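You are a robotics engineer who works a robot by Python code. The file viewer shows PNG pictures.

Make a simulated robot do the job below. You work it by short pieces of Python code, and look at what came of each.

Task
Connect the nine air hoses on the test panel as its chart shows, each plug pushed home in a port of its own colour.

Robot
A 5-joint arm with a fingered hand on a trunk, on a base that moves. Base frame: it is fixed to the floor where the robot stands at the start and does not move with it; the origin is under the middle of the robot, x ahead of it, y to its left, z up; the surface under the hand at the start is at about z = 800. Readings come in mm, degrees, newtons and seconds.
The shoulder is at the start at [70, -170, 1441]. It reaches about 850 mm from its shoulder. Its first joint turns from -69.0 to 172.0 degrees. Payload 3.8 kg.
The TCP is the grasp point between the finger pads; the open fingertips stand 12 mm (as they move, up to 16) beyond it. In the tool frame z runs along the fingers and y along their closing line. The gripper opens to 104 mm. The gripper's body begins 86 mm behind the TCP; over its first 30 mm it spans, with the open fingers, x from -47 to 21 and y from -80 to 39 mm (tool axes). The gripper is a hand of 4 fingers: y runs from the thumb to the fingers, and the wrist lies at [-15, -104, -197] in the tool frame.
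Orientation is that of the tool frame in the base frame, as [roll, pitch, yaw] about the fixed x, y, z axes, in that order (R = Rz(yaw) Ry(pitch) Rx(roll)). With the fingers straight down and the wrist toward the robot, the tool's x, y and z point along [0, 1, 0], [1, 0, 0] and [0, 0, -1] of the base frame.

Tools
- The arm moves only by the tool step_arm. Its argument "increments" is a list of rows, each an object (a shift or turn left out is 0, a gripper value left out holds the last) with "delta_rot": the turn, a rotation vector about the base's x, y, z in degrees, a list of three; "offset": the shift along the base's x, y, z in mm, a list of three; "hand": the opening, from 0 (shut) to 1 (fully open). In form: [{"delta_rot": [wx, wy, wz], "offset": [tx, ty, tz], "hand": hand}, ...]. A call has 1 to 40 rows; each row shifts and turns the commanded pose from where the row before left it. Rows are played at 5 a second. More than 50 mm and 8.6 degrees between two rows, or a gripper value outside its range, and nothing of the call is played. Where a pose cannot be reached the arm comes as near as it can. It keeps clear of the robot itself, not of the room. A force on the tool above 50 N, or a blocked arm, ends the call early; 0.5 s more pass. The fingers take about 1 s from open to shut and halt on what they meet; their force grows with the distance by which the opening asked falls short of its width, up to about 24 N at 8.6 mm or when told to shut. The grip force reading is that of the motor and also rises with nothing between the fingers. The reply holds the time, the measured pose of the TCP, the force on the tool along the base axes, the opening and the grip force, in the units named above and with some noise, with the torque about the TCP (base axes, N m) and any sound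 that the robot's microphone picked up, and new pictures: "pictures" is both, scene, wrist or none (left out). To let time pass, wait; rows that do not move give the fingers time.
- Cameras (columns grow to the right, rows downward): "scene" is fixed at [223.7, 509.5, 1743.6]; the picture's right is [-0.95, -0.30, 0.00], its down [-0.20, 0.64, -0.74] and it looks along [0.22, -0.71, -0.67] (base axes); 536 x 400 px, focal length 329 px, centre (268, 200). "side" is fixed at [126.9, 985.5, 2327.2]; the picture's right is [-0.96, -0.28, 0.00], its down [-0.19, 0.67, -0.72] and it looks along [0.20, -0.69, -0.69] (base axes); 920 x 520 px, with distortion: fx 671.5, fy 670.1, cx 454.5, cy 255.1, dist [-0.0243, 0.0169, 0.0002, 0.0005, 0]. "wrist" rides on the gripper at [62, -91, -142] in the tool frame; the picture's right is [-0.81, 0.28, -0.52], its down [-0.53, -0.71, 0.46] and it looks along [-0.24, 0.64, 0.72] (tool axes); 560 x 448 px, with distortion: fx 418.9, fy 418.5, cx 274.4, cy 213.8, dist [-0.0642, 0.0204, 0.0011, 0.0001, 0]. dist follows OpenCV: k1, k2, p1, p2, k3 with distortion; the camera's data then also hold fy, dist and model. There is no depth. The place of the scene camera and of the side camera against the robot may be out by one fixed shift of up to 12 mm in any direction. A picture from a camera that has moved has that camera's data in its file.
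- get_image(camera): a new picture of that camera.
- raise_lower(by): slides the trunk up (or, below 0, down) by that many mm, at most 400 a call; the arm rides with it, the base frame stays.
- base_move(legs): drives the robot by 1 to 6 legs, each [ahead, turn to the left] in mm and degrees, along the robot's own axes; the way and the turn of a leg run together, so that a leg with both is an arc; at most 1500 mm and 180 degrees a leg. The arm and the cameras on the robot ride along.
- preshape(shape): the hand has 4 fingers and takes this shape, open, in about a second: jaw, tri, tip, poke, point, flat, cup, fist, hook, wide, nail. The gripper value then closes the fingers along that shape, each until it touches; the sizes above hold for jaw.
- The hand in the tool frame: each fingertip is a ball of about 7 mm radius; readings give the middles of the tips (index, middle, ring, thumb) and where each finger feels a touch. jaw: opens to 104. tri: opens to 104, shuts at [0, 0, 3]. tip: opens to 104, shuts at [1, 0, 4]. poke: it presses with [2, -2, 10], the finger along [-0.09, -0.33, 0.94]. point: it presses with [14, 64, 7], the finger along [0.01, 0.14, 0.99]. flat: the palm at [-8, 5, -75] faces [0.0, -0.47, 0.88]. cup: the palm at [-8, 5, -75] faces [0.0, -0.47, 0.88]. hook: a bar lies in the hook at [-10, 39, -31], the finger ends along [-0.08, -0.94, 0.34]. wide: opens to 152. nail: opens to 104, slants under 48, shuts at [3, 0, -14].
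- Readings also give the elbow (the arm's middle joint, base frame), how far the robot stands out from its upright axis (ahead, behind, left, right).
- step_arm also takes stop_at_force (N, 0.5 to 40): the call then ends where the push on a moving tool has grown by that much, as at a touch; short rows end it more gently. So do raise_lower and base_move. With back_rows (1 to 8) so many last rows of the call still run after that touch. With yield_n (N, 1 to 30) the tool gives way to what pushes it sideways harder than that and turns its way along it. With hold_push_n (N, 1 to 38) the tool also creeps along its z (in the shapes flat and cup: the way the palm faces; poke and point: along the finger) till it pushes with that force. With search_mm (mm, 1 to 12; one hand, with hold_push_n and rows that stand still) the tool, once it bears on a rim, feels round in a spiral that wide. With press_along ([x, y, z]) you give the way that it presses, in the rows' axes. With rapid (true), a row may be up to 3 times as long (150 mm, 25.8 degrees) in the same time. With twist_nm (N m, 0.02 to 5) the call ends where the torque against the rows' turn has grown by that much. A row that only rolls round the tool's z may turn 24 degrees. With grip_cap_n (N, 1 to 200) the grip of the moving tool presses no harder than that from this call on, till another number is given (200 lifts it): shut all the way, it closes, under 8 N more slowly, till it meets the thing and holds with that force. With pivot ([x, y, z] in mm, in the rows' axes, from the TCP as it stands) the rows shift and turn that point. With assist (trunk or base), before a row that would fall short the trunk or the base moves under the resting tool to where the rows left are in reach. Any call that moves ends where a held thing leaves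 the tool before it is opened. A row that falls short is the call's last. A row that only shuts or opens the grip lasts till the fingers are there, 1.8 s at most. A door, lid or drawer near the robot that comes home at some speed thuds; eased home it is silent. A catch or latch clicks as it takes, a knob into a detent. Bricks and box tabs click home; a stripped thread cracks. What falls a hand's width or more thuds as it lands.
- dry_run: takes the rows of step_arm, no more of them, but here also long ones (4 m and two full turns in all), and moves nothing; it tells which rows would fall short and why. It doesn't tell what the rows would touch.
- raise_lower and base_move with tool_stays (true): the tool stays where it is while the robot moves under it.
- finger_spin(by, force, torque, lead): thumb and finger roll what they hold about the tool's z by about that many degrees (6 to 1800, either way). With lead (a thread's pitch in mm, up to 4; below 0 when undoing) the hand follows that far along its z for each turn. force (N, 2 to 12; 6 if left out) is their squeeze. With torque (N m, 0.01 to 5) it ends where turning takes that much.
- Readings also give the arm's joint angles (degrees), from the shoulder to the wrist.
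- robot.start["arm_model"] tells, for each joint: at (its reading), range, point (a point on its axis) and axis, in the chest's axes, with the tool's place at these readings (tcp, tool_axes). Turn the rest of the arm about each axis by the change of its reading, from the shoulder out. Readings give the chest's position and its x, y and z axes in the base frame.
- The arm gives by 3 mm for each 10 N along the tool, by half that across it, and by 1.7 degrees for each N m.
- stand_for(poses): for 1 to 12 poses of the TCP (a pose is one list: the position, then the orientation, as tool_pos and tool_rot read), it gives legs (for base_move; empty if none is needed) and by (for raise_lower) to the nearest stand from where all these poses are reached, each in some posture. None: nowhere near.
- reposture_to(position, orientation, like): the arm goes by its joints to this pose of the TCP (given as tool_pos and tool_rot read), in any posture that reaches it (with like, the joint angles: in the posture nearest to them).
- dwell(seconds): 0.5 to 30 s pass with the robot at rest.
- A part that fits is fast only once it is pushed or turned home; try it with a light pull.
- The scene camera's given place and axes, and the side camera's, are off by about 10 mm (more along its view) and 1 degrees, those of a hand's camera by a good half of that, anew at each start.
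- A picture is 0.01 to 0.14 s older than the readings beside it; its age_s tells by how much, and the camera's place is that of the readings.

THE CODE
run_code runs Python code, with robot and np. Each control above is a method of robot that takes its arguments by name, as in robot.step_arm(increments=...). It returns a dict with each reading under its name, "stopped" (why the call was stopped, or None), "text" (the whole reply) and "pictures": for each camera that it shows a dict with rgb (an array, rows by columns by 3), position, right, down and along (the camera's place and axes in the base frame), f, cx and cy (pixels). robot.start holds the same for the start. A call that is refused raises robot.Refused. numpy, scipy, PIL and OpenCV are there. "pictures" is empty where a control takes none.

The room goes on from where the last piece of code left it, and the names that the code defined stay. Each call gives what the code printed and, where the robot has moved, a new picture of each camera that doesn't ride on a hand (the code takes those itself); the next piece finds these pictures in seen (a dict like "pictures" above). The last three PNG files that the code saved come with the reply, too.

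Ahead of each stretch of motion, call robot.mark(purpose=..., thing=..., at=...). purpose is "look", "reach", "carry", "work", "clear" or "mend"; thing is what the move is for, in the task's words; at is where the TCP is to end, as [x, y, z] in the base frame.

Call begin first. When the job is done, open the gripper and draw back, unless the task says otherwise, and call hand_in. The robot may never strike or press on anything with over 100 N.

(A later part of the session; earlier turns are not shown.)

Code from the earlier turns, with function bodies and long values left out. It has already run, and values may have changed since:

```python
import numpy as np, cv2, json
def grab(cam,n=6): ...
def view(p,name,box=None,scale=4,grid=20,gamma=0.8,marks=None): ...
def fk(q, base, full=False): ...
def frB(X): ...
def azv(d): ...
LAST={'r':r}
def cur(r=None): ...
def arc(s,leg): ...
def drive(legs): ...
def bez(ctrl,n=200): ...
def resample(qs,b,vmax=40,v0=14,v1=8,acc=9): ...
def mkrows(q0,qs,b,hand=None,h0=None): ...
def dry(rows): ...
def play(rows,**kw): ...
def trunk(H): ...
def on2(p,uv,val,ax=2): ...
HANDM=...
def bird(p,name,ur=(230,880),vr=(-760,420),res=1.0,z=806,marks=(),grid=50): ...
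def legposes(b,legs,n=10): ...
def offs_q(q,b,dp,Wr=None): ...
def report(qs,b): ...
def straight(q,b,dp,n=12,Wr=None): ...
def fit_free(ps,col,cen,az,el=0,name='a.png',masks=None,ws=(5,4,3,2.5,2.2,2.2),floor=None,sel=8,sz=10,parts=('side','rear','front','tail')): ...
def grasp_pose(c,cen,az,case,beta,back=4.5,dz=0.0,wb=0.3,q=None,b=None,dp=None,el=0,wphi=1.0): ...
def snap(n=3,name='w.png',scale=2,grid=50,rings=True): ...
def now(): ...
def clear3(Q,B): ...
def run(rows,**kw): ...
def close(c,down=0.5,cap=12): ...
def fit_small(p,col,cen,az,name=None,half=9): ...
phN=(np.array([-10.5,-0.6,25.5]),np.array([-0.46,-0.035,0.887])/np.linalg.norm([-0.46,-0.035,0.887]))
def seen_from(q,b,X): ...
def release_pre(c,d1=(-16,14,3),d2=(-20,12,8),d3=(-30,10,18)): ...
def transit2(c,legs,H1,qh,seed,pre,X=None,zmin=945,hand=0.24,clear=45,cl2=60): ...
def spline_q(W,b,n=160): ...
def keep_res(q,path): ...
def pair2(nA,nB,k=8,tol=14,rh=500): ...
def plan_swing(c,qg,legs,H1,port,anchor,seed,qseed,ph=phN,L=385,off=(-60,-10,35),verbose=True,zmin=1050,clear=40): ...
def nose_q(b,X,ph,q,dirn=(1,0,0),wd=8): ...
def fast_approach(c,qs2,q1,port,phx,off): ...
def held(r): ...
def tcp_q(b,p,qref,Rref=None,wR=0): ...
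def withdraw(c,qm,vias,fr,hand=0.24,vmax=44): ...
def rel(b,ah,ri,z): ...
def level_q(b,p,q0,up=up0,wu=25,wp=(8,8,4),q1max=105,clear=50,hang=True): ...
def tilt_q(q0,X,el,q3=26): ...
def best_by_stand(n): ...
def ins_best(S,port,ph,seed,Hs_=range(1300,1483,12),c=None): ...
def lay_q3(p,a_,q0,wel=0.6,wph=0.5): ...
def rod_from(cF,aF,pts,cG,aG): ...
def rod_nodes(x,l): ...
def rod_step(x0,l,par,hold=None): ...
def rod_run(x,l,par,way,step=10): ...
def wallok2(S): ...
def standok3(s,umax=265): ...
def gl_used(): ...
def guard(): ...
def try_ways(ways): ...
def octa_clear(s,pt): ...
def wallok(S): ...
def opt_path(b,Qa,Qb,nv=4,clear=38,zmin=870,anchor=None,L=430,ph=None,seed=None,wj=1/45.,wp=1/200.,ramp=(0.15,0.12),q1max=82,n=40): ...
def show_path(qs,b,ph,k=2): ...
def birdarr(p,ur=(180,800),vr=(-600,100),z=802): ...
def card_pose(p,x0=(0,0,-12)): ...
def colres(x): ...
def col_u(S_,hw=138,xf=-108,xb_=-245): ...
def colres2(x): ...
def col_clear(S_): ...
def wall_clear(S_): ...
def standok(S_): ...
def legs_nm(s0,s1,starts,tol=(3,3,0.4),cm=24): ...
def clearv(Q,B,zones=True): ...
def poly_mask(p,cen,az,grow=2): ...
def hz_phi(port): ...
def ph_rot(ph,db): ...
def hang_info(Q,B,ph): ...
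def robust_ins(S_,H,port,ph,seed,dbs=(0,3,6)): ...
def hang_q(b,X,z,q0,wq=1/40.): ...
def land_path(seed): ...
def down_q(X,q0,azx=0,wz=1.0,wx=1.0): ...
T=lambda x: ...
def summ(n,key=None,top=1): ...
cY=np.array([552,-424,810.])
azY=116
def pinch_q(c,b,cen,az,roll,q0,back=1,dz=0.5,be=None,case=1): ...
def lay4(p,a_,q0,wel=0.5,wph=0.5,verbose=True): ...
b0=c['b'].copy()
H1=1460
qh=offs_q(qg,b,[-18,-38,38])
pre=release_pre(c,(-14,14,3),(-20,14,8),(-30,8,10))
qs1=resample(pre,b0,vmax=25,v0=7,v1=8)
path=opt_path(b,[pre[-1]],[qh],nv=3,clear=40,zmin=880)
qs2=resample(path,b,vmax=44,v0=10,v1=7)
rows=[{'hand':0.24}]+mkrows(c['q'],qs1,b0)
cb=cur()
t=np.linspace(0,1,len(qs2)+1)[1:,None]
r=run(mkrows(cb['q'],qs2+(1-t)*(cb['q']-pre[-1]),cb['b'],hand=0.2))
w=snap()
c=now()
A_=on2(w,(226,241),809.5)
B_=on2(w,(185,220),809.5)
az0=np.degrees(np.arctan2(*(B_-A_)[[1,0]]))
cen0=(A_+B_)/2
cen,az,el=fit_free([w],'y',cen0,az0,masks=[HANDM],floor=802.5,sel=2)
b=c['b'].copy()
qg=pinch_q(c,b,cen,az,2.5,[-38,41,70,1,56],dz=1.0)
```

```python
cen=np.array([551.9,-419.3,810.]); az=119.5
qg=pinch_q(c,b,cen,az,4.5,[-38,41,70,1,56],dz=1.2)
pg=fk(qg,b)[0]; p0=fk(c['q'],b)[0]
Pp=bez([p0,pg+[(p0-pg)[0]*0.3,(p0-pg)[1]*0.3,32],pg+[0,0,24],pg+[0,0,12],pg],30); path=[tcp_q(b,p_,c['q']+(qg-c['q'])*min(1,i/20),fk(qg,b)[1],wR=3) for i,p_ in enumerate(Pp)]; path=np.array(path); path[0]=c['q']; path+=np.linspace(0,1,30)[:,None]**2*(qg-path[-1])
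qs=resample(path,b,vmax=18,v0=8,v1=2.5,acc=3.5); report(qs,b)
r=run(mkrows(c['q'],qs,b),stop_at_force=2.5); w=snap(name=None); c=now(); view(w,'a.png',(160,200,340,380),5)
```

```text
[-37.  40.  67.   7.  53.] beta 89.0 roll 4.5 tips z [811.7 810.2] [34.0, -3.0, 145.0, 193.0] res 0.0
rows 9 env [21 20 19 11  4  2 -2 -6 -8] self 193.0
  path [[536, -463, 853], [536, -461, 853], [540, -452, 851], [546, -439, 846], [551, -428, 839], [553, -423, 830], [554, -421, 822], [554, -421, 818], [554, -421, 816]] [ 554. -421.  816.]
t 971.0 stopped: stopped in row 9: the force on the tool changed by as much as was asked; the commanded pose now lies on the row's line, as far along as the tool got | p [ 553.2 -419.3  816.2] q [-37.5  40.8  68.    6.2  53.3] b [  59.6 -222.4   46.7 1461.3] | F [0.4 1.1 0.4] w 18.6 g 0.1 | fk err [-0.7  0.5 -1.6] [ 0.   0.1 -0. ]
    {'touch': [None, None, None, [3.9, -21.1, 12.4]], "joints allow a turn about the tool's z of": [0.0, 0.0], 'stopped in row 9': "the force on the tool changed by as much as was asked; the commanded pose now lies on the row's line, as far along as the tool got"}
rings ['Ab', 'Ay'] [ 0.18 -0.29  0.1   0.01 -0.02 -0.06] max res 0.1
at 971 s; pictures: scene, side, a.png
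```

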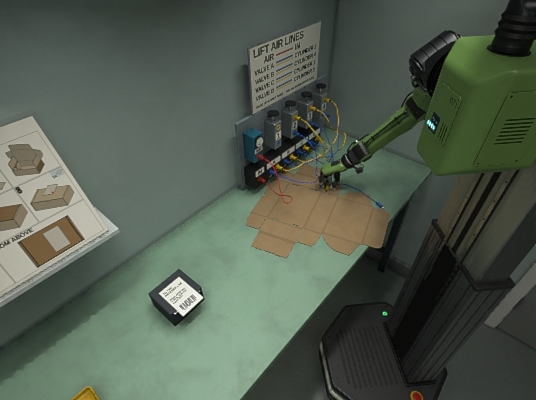

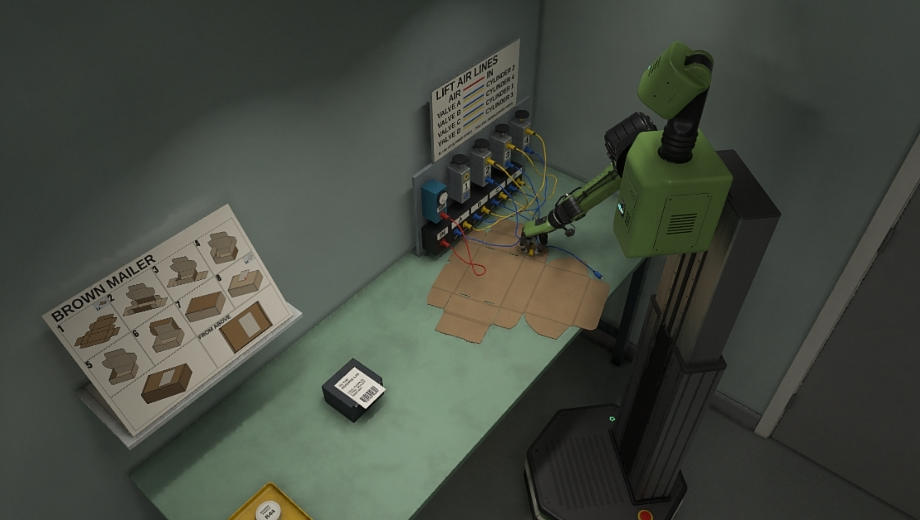

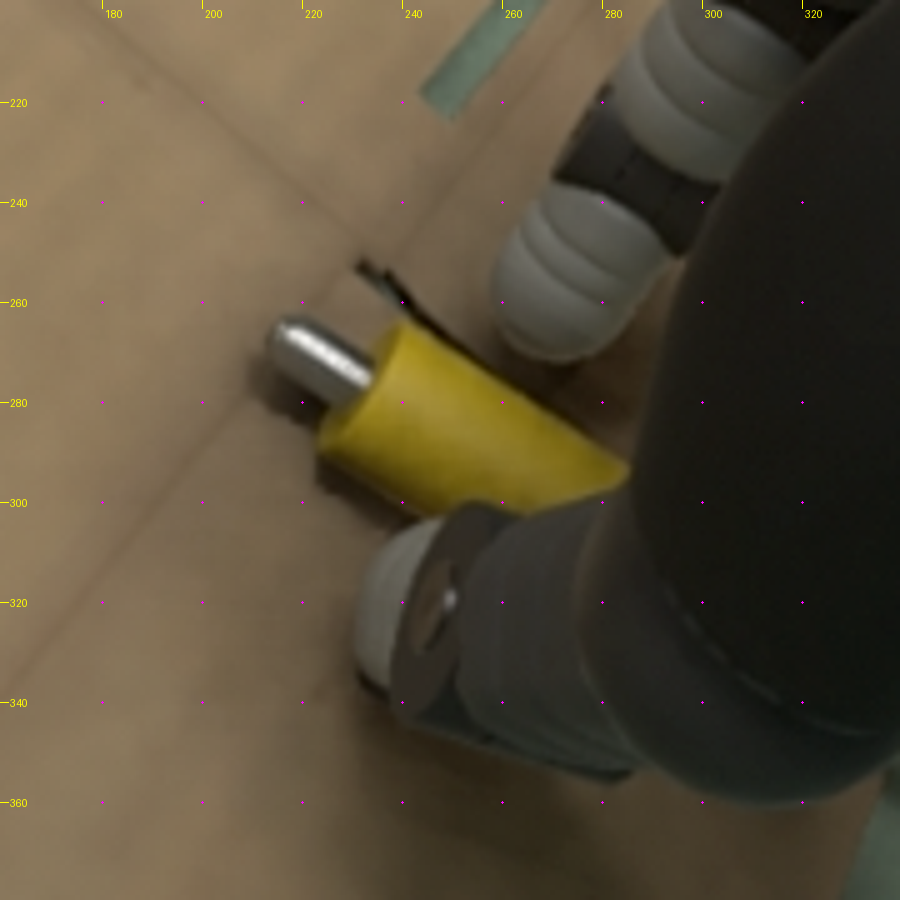

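```python
b=c['b'].copy(); dT=c['Rt'].T@azv(az); q=c['q']; W=[]
for p_ in ((540,-416,816,122),(495,-408,820,137),(420,-402,822,152),(355,-402,823,160),(318,-406,823,162.5)):
    q=lay4(np.array(p_[:3],float),p_[3],q); W.append(q)
c,w=close(c,down=0.6,cap=10); r=LAST['r']; assert held(r)
robot.mark(purpose='carry',thing='free plug of the valve C yellow hose, to the front of the bench',at=list(frB([330,-410,816])))
qs=resample(spline_q([c['q']]+W,b),b,vmax=20,v0=5,v1=4,acc=5)
rows=mkrows(c['q'],qs,b); P_=np.array([fk(q,b)[0] for q in qs]); k=int(np.argmax(P_[:,0]<450)); print(k,len(rows))
r=play(rows[:k+1])
if held(r): r=play(rows[k+1:],stop_at_force=2.5)
w=snap(); c=now(); S=grab('side',6); bird(S,'c.png',ur=(250,800),vr=(-720,-220),res=0.6,z=812)
```

```text
122 [-40.  41.  72.   3.  51.] az 122.0 el -2.0 phi 3.0 tips z [816. 816.] nose z 815.0 [38.0, 9.0, 153.0, 195.0]
137 [-45.  40.  76.   9.  37.] az 137.0 el -5.0 phi 4.0 tips z [820. 819.] nose z 818.0 [42.0, 49.0, 187.0, 189.0]
152 [-52.  35.  84.  10.  17.] az 151.0 el -11.0 phi 3.0 tips z [822. 822.] nose z 818.0 [43.0, 130.0, 218.0, 167.0]
160 [-58.  29.  89.   8.   3.] az 159.0 el -15.0 phi 0.0 tips z [822. 824.] nose z 817.0 [42.0, 198.0, 224.0, 134.0]
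162.5 [-60.  25.  91.   7.  -4.] az 162.0 el -16.0 phi -2.0 tips z [822. 824.] nose z 817.0 [41.0, 233.0, 228.0, 111.0]
t 972.5 stopped: None | p [ 553.1 -419.6  816.5] q [-37.5  40.9  67.8   6.4  53.4] b [  58.  -221.6   46.7 1460.2] | F [-0.9 -0.5  4.2] w 2.7 g 9.8 | fk err [ 0.2  0.7 -0.4] [0. 0. 0.]
    {'mean force': [-0.34, -0.05, 3.0], 'touch': [[0.9, 6.4, 5.9], None, None, [0.2, -7.1, 5.3]], "joints allow a turn about the tool's z of": [0.0, 0.0]}
   tips [1.4, 9.5, 4.8] [-0.6, -12.2, 2.9]
rings ['Ab', 'Ay'] [ 0.19 -0.3   0.33  0.03 -0.05 -0.06] max res 0.1
10 19
t 975.1 stopped: None | p [ 437.8 -402.3  824.4] q [-50.3  36.   81.4  11.4  21.4] b [  57.9 -221.8   46.7 1460.2] | F [ 1.5 -0.2 -0.7] w 2.8 g 10.3 | fk err [ 1.4 -0.3  0.7] [0.1 0.2 0.2]
    {'touch': [[1.2, 6.1, 6.8], None, None, [0.1, -7.2, 4.7]], "joints allow a turn about the tool's z of": [0.0, 0.0]}
t 980.5 stopped: None | p [ 316.3 -407.5  825.1] q [-60.1  25.1  90.7   7.6  -3.5] b [  58.1 -222.5   46.7 1460.5] | F [ 0.6 -0.8  0. ] w 2.5 g 10.0 | fk err [-0.1 -0.5 -0.6] [-0.1  0.2  0. ]
    {'touch': [[0.6, 5.3, 6.4], None, None, [-0.5, -6.5, 5.7]], "joints allow a turn about the tool's z of": [0.0, 0.0]}
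at 981 s; pictures: scene, side, w.png, c.png
```

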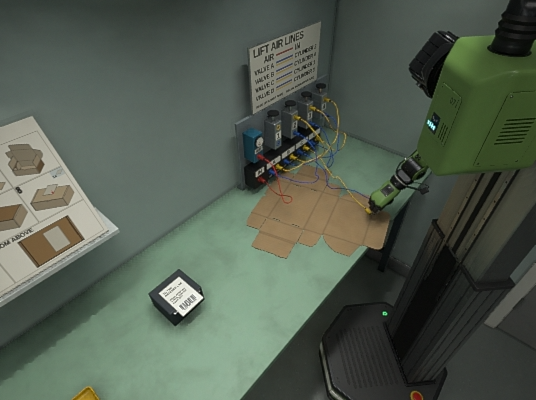

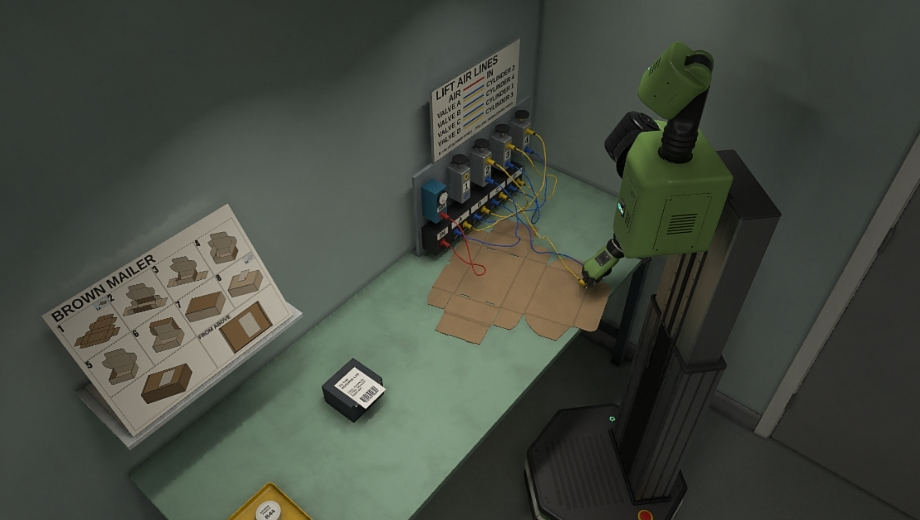

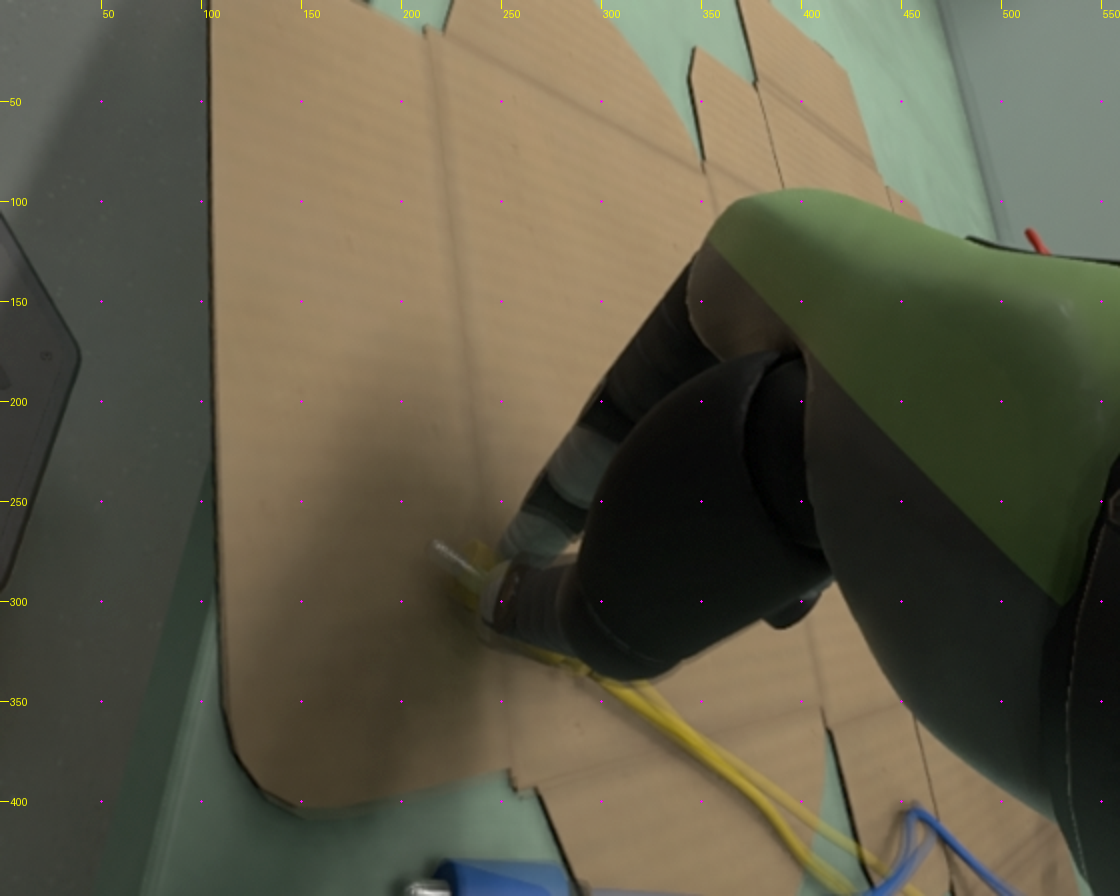

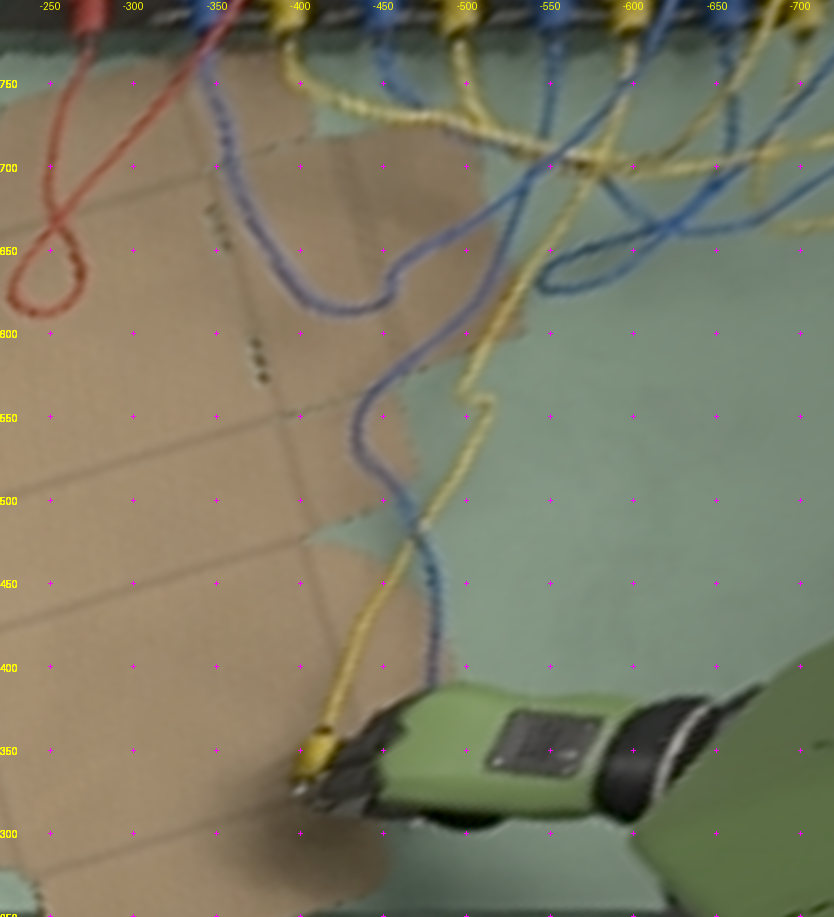

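```python
S=grab('side',16); Sc=grab('scene',16); w=snap(n=4)
fit_small(S,'y',(345,-408,810),158); fit_small(Sc,'y',(345,-408,810),158,half=7)
print(card_pose(S,(-8,-18,13)))
print(on2(w,(205,444),807.),on2(w,(222,440),807.),on2(w,(284,442),807.))
bird(S,'c.png',ur=(200,800),vr=(-720,-60),res=0.7,z=803)
```

```text
small fit [ 347.1 -410.9  155.6] 14.794
small fit [ 346.6 -411.1  145.1] 8.691
[-10.1 -17.5  12.8] {'base': ([-10.0, -18.0], 21), 'bbox': ([-8.0, -42.0], 43), 'area': ([-7.0, -33.0], 34), 'lid': ([-1.0, -68.0], 68), 'tuck': ([3.0, -92.0], 92), 'corner': ([-18.0, -103.0], 105)}
[-10.066 -17.542  12.844]
[ 308.175 -472.357  807.   ] [ 316.435 -470.561  807.   ] [ 352.576 -469.984  807.   ]
at 981 s; pictures: w.png, c.png
```

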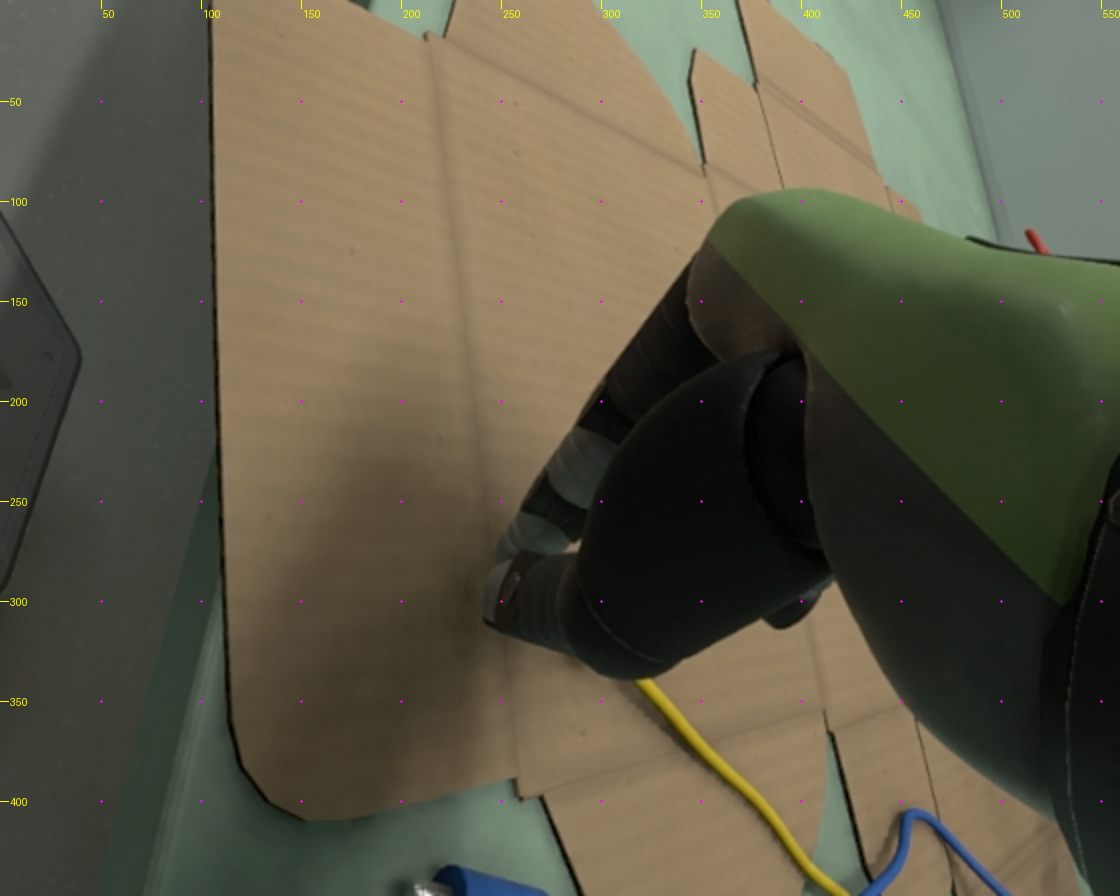

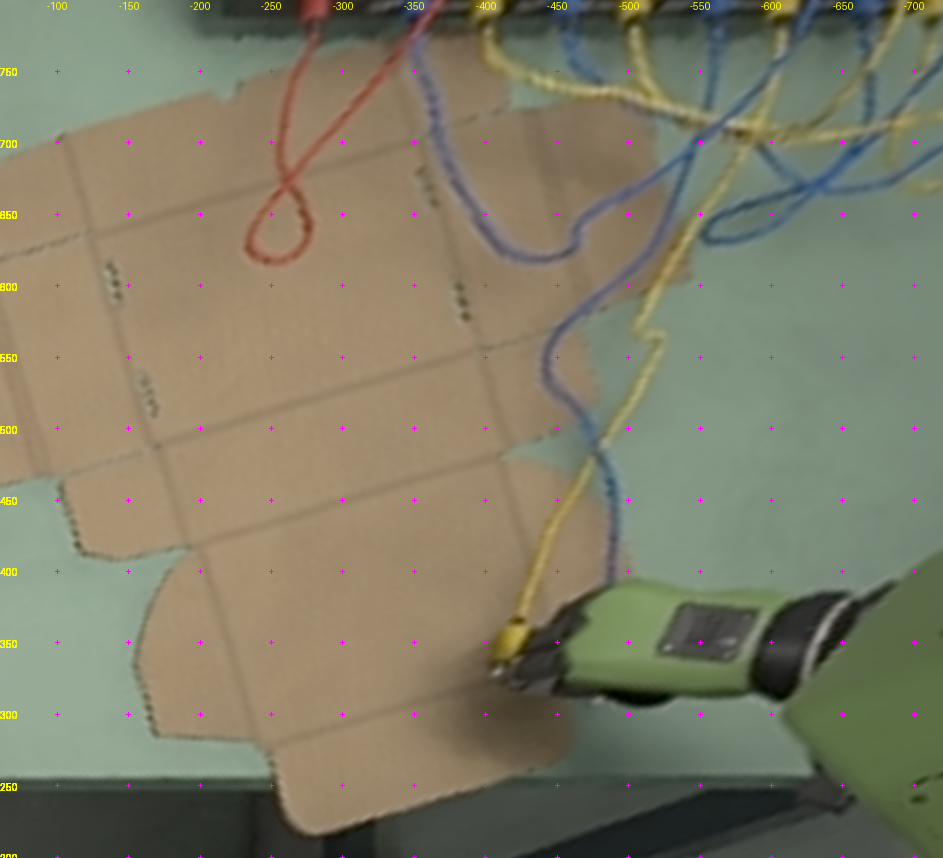

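```python
c=now(); b=c['b'].copy(); cB=np.array([331,-477,807.]); azB=169
leg=(125,-26); b1=np.r_[arc(b[:3],leg),b[3]]; print(b1)
qg,i=grasp_pose(c,cB,azB,2,30.3,q=np.array([-5,20,46,-106,88.]),b=b1,dz=-1); print(qg.round(),i)
qh=offs_q(qg,b1,azv(azB)*-6+[0,0,26])
pre=straight(c['q'],b,[0,0,22])
rows,qm=transit2(c,[leg],b[3],qh,[-22,28,80,-108,88],pre,X=cB,zmin=890,hand=0.21,cl2=55)
print(fk(qm,b)[0],seen_from(qm,b,cB),seen_from(qm,b,[346,-410,810]))
```

```text
[ 161.194 -153.647   20.735 1460.5  ]
[  -2.   20.   42. -105.   87.] {'e': 0.0, 'beta': 28.9, 'phi': 0.2, 'yaw': -0.4}
mid [ -35.   25.  104. -107.   68.] clear 69.0 117.0 hand [ 340. -442.  890.] [ 330. -461.  890.] [ 318. -474.  890.] seen [156. 201. 214.]
rows 22 env [  8  22  31  38  49  62  75  89 100 106 107 104  97  87  77  67  59  55  56  60  66  69] self 110.0
  path [[316, -407, 832], [347, -369, 862], [402, -310, 899], [421, -305, 930], [403, -348, 920], [361, -410, 889], [331, -450, 877], [340, -442, 890]] [ 340. -442.  890.]
every row is in reach
[ 339.864 -441.89   889.739] [190. 246. 247.] [108. 205. 188.]
at 981 s; pictures: scene, side
```

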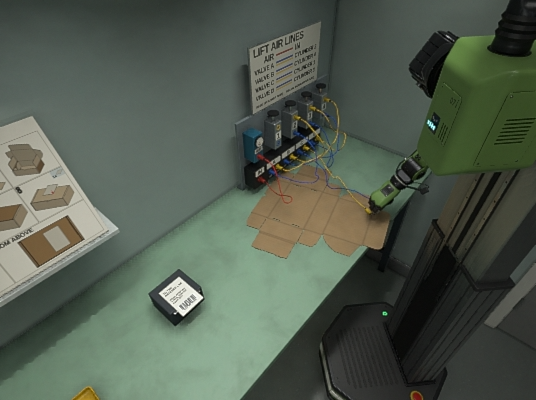

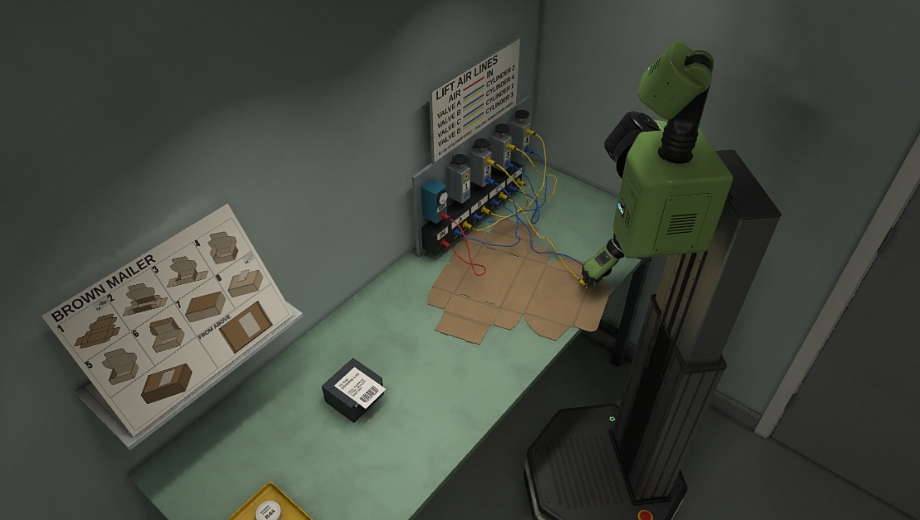

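```python
p0=fk(pre[-1],b)[0]; p1=fk(qm,b)[0]
W=[c['q'],pre[-1]]+[tcp_q(b,p0+(p1-p0)*f+np.array([18,14,10])*np.sin(np.pi*f),pre[-1]+(qm-pre[-1])*f) for f in (0.25,0.5,0.75)]+[qm]
qs=resample(spline_q(W,b),b,vmax=44,v0=8,v1=10); report(qs,b); print(np.round(W).astype(int).tolist()); print(clear3(qs,b)[3].round())
rows=mkrows(c['q'],qs,b,hand=0.21,h0=0.0); print(dry(rows))
```

```text
rows 20 env [10 22 30 35 38 43 47 51 55 58 60 62 64 65 65 66 67 67 68 69] self 105.0
  path [[316, -407, 834], [331, -393, 854], [337, -399, 862], [340, -407, 871], [346, -410, 878], [348, -414, 883], [347, -420, 886], [345, -429, 887], [342, -438, 888], [340, -441, 889]] [ 340. -442.  890.]
[[-60, 25, 91, 8, -4], [-64, 29, 96, 5, 0], [-63, 34, 109, -24, 16], [-57, 32, 116, -54, 33], [-46, 28, 114, -85, 50], [-35, 25, 104, -107, 68]]
[114. 117. 117. 113. 109. 105. 107. 112. 122. 134. 133. 129. 126. 125. 123. 121. 120. 119. 117. 117.]
every row is in reach
at 981 s; pictures: scene, side
```

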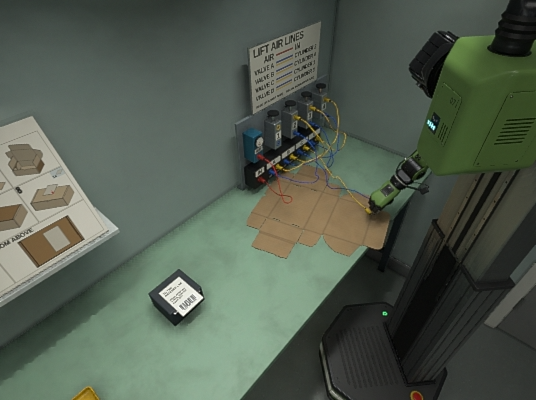

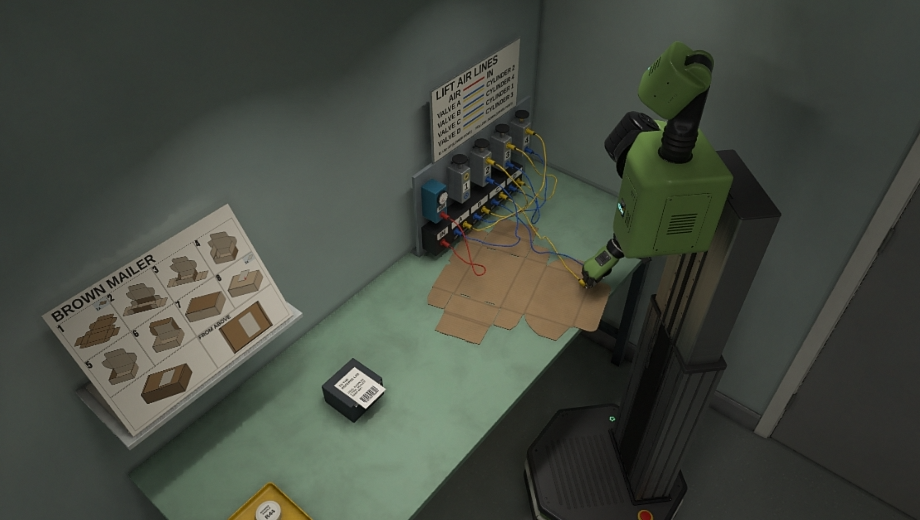

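```python
robot.mark(purpose='reach',thing='free plug of the valve C blue hose',at=list(frB(cB)))
r=run(rows); w0=snap(); c=now()
S=grab('side',12); bird(S,'c.png',ur=(250,800),vr=(-720,-220),res=0.6,z=808)
```

```text
t 985.5 stopped: None | p [ 340.  -441.1  890. ] q [ -35.4   25.1  104.2 -107.1   67.8] b [  58.  -222.1   46.7 1460.5] | F [-0.1  0.1  0.1] w 22.1 g 0.0 | fk err [ 0.6 -0.5  0.1] [ 0.   0.1 -0. ]
    {"joints allow a turn about the tool's z of": [0.0, 0.0]}
at 986 s; pictures: scene, side, w.png, c.png
```

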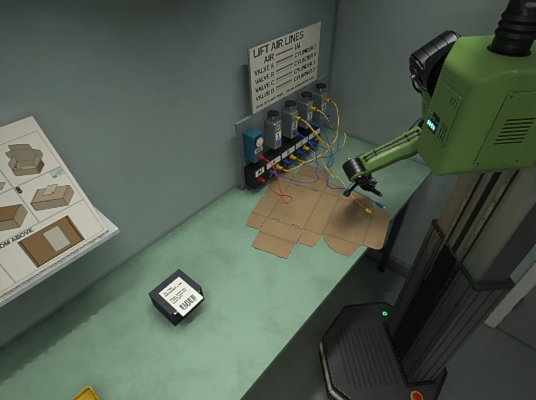

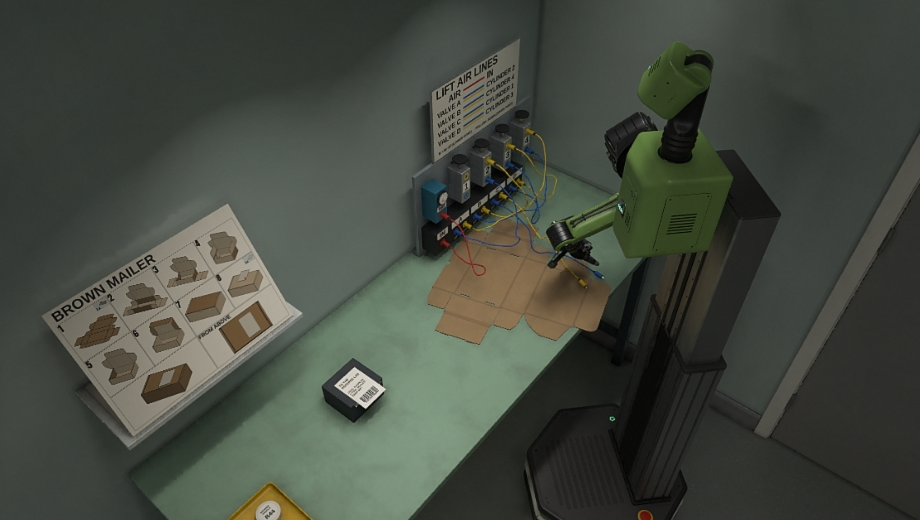

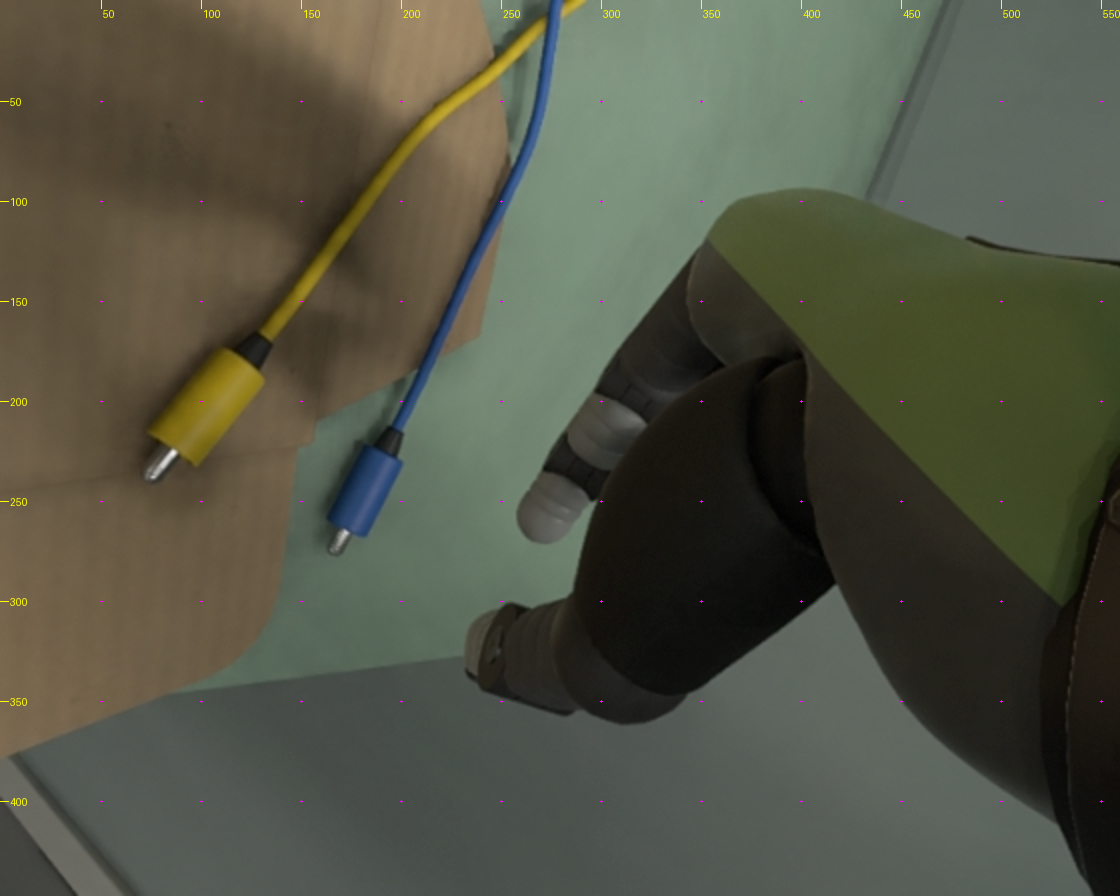

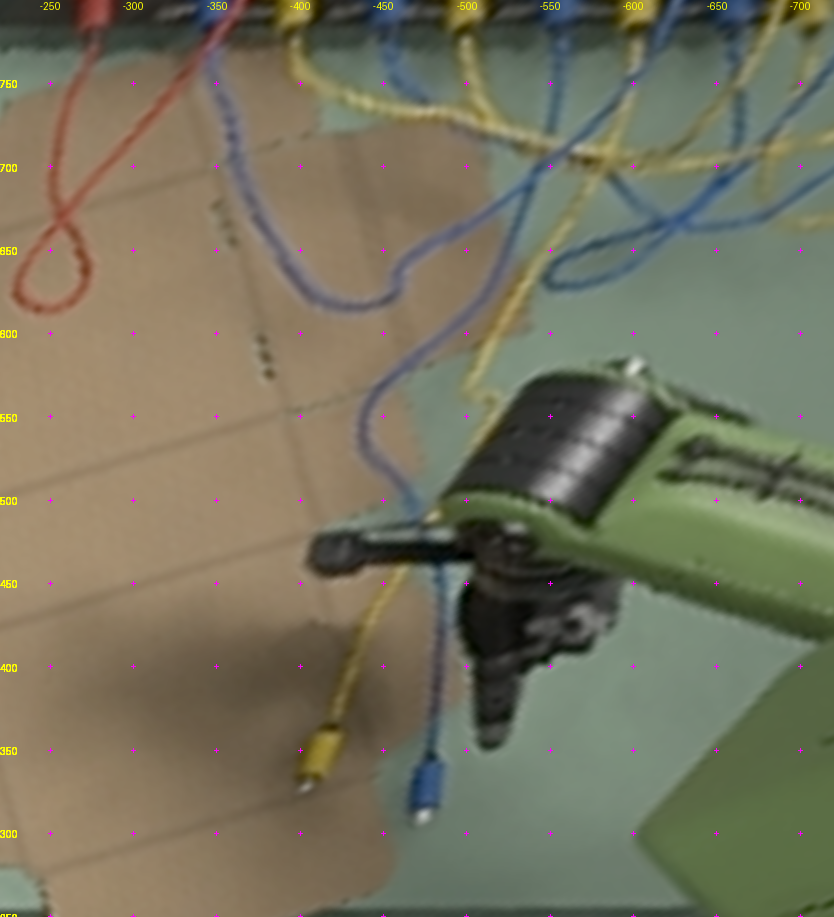

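```python
def guess(w,rear,front,z):
    A_=on2(w,rear,z); B_=on2(w,front,z); return (A_+B_)/2,np.degrees(np.arctan2(*(B_-A_)[[1,0]]))
cY,azY,_=fit_free([w0],'y',*guess(w0,(120,181),(86,224),810.),masks=[HANDM],floor=802.8,sel=2,name='b.png')
cB,azB,_=fit_free([w0],'b',*guess(w0,(192,227),(173,264),807.5),masks=[HANDM],floor=800.3,sel=2)
b=c['b'].copy()
for a in (100,130,160,190,220):
    best=None
    for t in np.arange(-36,-20,0.5):
        s=arc(b[:3],(a,t))
        if not standok(s): continue
        for H in (1440,1450,1460,1470,1480):
            qg,i=grasp_pose(c,cB,azB,2,30.3,q=np.array([-5,20,46,-106,88.]),b=np.r_[s,H],dz=-1); sc=abs(i['beta']-30.3)*0.5+abs(i['phi'])+abs(i['yaw'])+i['e']+abs(H-1460)*0.03+max(0,-107-qg[3])*0.3
            if best is None or sc<best[0]: best=(round(sc,2),a,t,H,s.round(1),qg.round(),col_clear(s).round())
    print(best)
```

```text
free fit [ 344.  -408.5  810.1  156.4    1.1   -0.2] n [92] rms 0.35
free fit [ 327.8 -476.3  807.5  172.5   -0.6   -0.1] n [118] rms 0.3
(0.2, 100, np.float64(-23.5), 1460, array([ 139.3, -165.2,   23.2]), array([  -3.,   20.,   46., -106.,   88.]), np.float64(83.0))
(0.35, 130, np.float64(-25.0), 1460, array([ 164.6, -149.5,   21.7]), array([  -7.,   20.,   49., -106.,   88.]), np.float64(59.0))
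(0.35, 160, np.float64(-25.5), 1470, array([ 189.6, -133.4,   21.2]), array([  -9.,   20.,   47., -102.,   88.]), np.float64(36.0))
(np.float64(1.41), 190, np.float64(-29.0), 1440, array([ 217. , -121.8,   17.7]), array([ -17.,   21.,   63., -110.,   87.]), np.float64(17.0))
None
at 986 s; pictures: b.png, a.png
```

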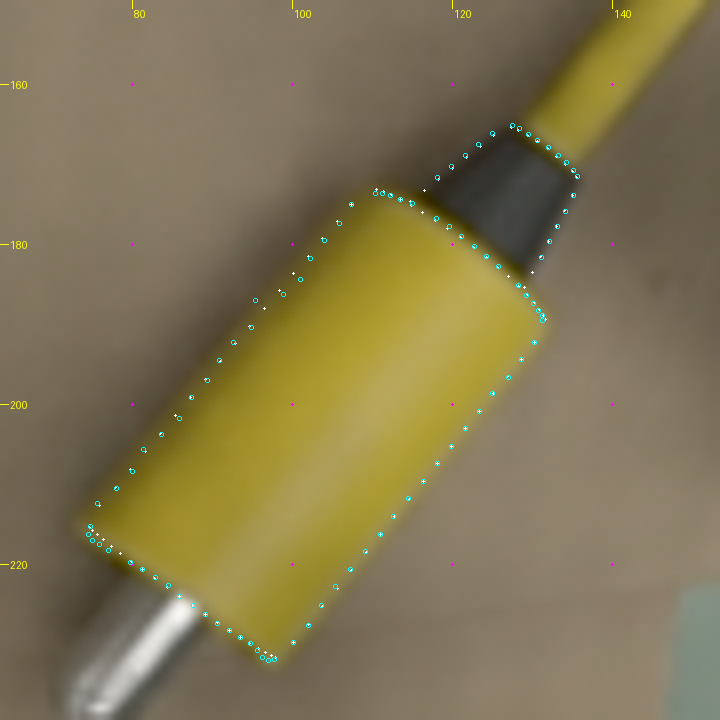

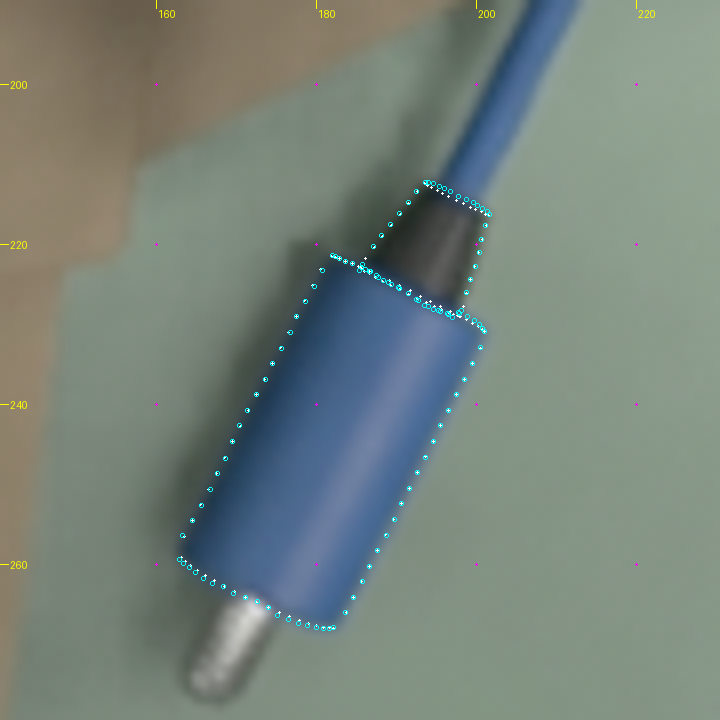

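```python
best=None
for t in np.arange(-30,-22,0.25):
    s=arc(b[:3],(148,t)); qg,i=grasp_pose(c,cB,azB,2,30.3,q=np.array([-5,20,46,-106,88.]),b=np.r_[s,b[3]],dz=-1); sc=abs(i['beta']-30.3)*0.5+abs(i['phi'])+abs(i['yaw'])+i['e']
    if best is None or sc<best[0]: best=(round(sc,2),t,s.round(1),qg.round(),col_clear(s).round())
print(best); leg=(148,float(best[1])); Bs=legposes(b,[leg]); print(clearv(np.tile(c['q'],(len(Bs),1)),Bs)[0].round(),col_clear(Bs).round())
print(robust_ins(best[2],b[3],'1b',phN,[-12,25,105,-55,-110],dbs=(0,3)).round(1).tolist())
r=drive([leg]); w0=snap(); c=now(); b=c['b'].copy(); print(b)
cen,az,el=fit_free([w0],'b',cB,azB,masks=[HANDM],floor=800.3,sel=2,ws=(8,6,4,3,2.5,2.2))
print(grasp_pose(c,cen,az,2,30.3,dz=-1,q=best[3]))
```

```text
(0.2, np.float64(-25.5), array([ 179.7, -140.1,   21.2]), array([  -9.,   20.,   50., -105.,   87.]), np.float64(46.0))
[69. 69. 69. 69. 69. 69. 69. 69. 69. 69.] [119. 112. 104.  96.  88.  79.  70.  61.  54.  46.]
[[60.1, 62.8, 0.0, 36.0, 103.4], [59.4, 61.7, 0.0, 33.2, 103.4]]
t 987.7 stopped: None | p [ 340.  -458.8  890.3] q [ -35.5   25.2  104.4 -107.1   67.8] b [ 181.7 -140.4   21.1 1461.6] | F [-0.1 -0.  -0.1] w 22.1 g 0.1 | fk err [-1.2  0.7 -1.4] [0.  0.1 0.1]
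[ 181.655 -140.411   21.104 1461.6  ]
free fit [ 328.7 -474.8  807.7  169.9    1.7   -0.1] n [93] rms 0.34
(array([  -5.154,   20.105,   42.911, -104.786,   86.045]), {'e': 0.0, 'beta': 27.2, 'phi': 0.4, 'yaw': -0.8})
at 988 s; pictures: scene, side, w.png, a.png
```

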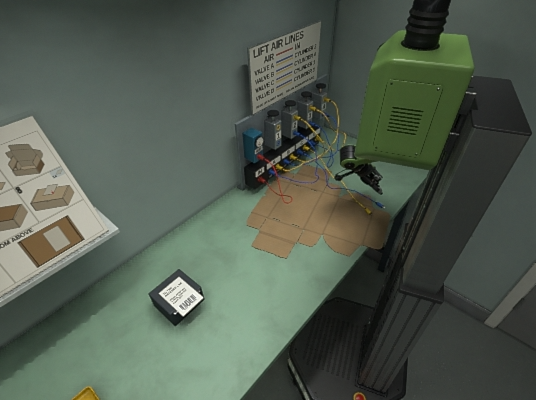

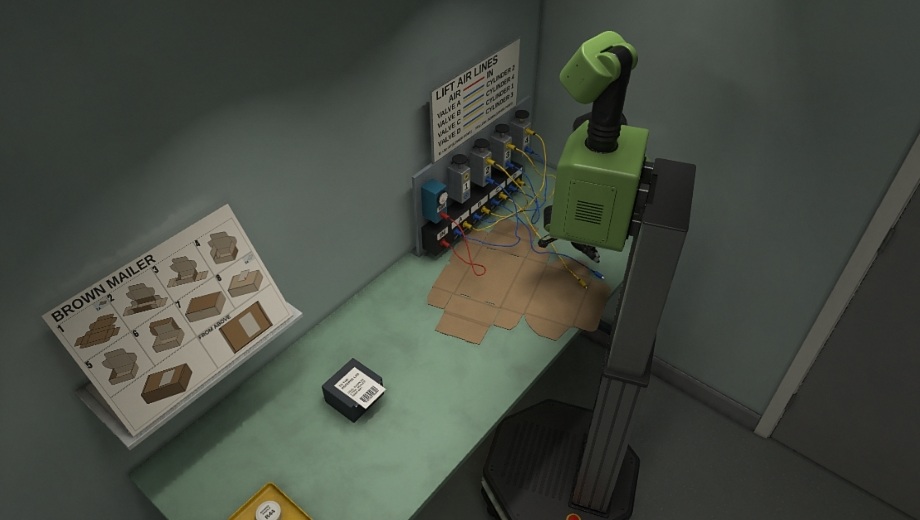

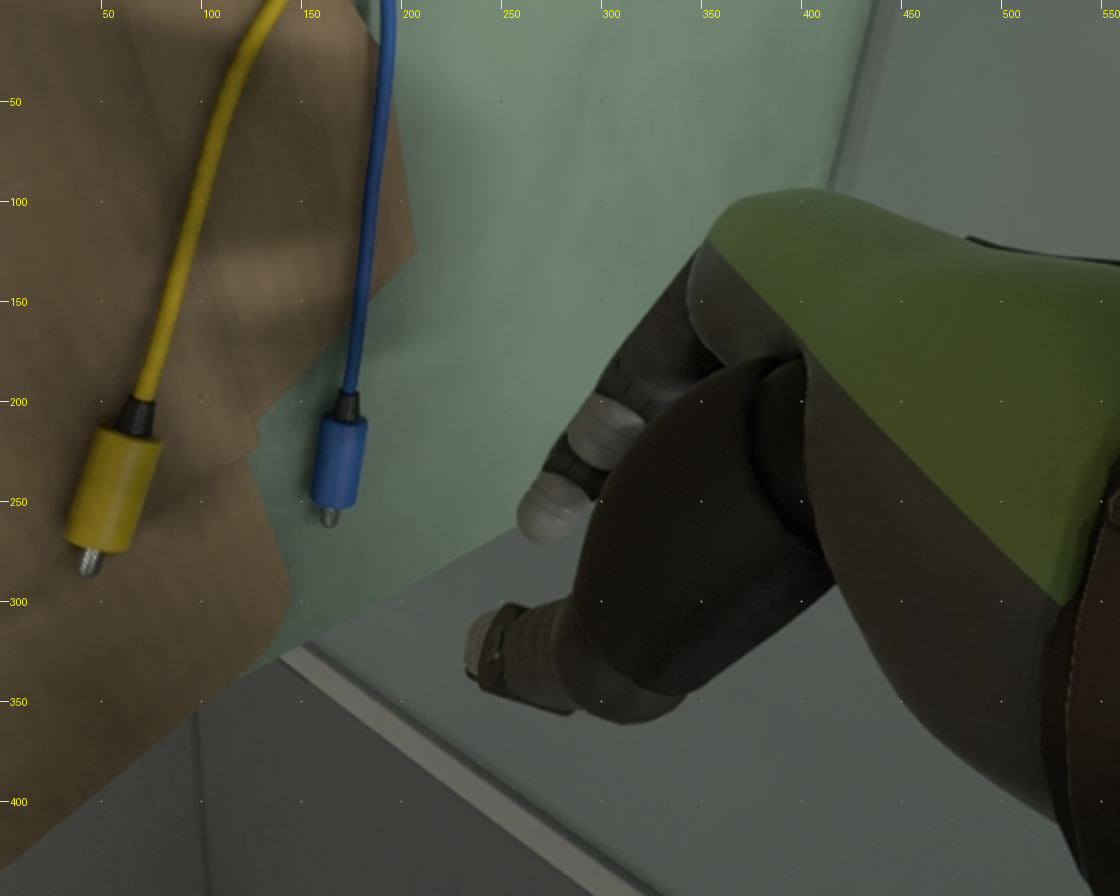

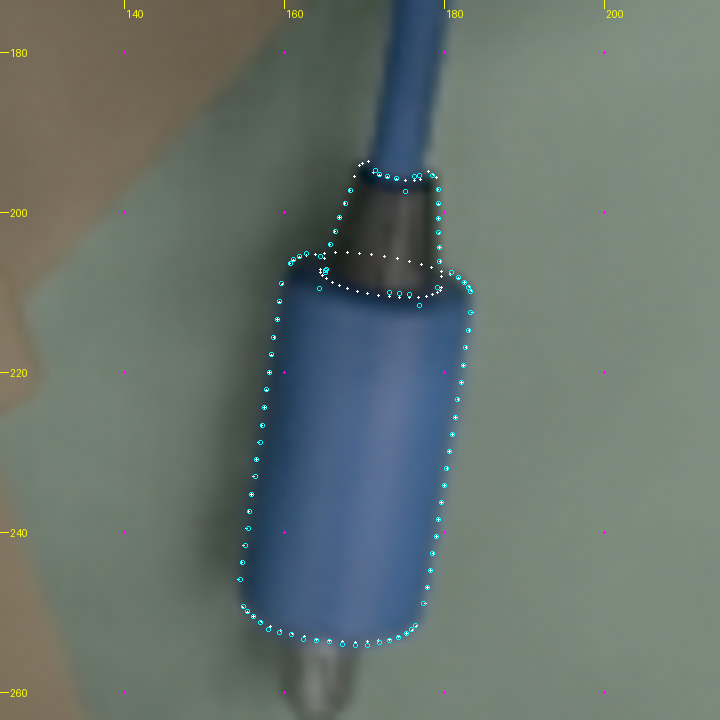

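```python
cen,az,el=fit_free([w0],'b',cen,az,masks=[HANDM],floor=800.3,sel=0.3,name=None)
az=max(az,171.8)
qg,i=grasp_pose(c,cen,az,2,30.3,dz=-1,q=best[3]); print(qg.round(),i)
qh,i=grasp_pose(c,cen+azv(az)*-5+[0,0,24],az,2,32,q=qg+np.array([-6,0,14,0,0]),b=b,wb=1.0,wphi=0.3); print(qh.round(),i,fk(qh,b)[0].round())
p0=fk(c['q'],b)[0]; p1=fk(qh,b)[0]
W=[c['q']]+[tcp_q(b,p0+(p1-p0)*f+[0,0,8],c['q']+(qh-c['q'])*f) for f in (0.35,0.7)]+[qh]
qs=resample(spline_q(W,b),b,vmax=36,v0=10,v1=6); report(qs,b); print(np.round(W).astype(int).tolist())
rows=mkrows(c['q'],qs,b); assert clearv(qs,b)[0].min()>5
r=run(rows); w=snap(); c=now()
cen,az,el=fit_free([w0,w],'b',cen,az,masks=[HANDM,HANDM],ws=(4,3,2.5,2.2,2.2),floor=800.3,sel=2)
print(grasp_pose(c,cen,az,2,30.3,dz=-1))
```

```text
free fit [ 328.5 -475.1  807.4  171.3    0.1   -0.1] n [95] rms 0.38
[  -8.   20.   49. -105.   87.] {'e': 0.0, 'beta': 29.5, 'phi': 0.1, 'yaw': -0.3}
[ -13.   21.   61. -113.   91.] {'e': 0.0, 'beta': 31.9, 'phi': 3.5, 'yaw': -0.6} [ 342. -477.  835.]
rows 10 env [69 67 63 53 40 29 21 16 13 12] self 106.0
  path [[341, -461, 890], [341, -462, 888], [341, -464, 884], [342, -467, 873], [342, -472, 861], [342, -476, 849], [342, -477, 841], [343, -478, 836], [343, -478, 834], [343, -478, 833]] [ 343. -478.  833.]
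[[-36, 25, 104, -107, 68], [-30, 24, 95, -112, 74], [-25, 23, 84, -112, 80], [-13, 21, 61, -113, 91]]
t 989.9 stopped: None | p [ 342.6 -476.7  832.2] q [ -12.6   21.2   60.5 -112.    90.7] b [ 180.8 -140.4   21.1 1460.6] | F [ 0.2 -0.4 -1.1] w 22.1 g 0.1 | fk err [-0.9  0.8  0.6] [0.1 0.1 0. ]
    {"joints allow a turn about the tool's z of": [0.0, 0.0]}
free fit [ 328.9 -475.1  808.2  170.2    1.5   -0.3] n [96, 85] rms 0.86
(array([  -5.681,   20.107,   44.162, -104.98 ,   86.376]), {'e': 0.0, 'beta': 27.8, 'phi': 0.4, 'yaw': -0.7})
at 990 s; pictures: scene, side, w.png, a.png
```

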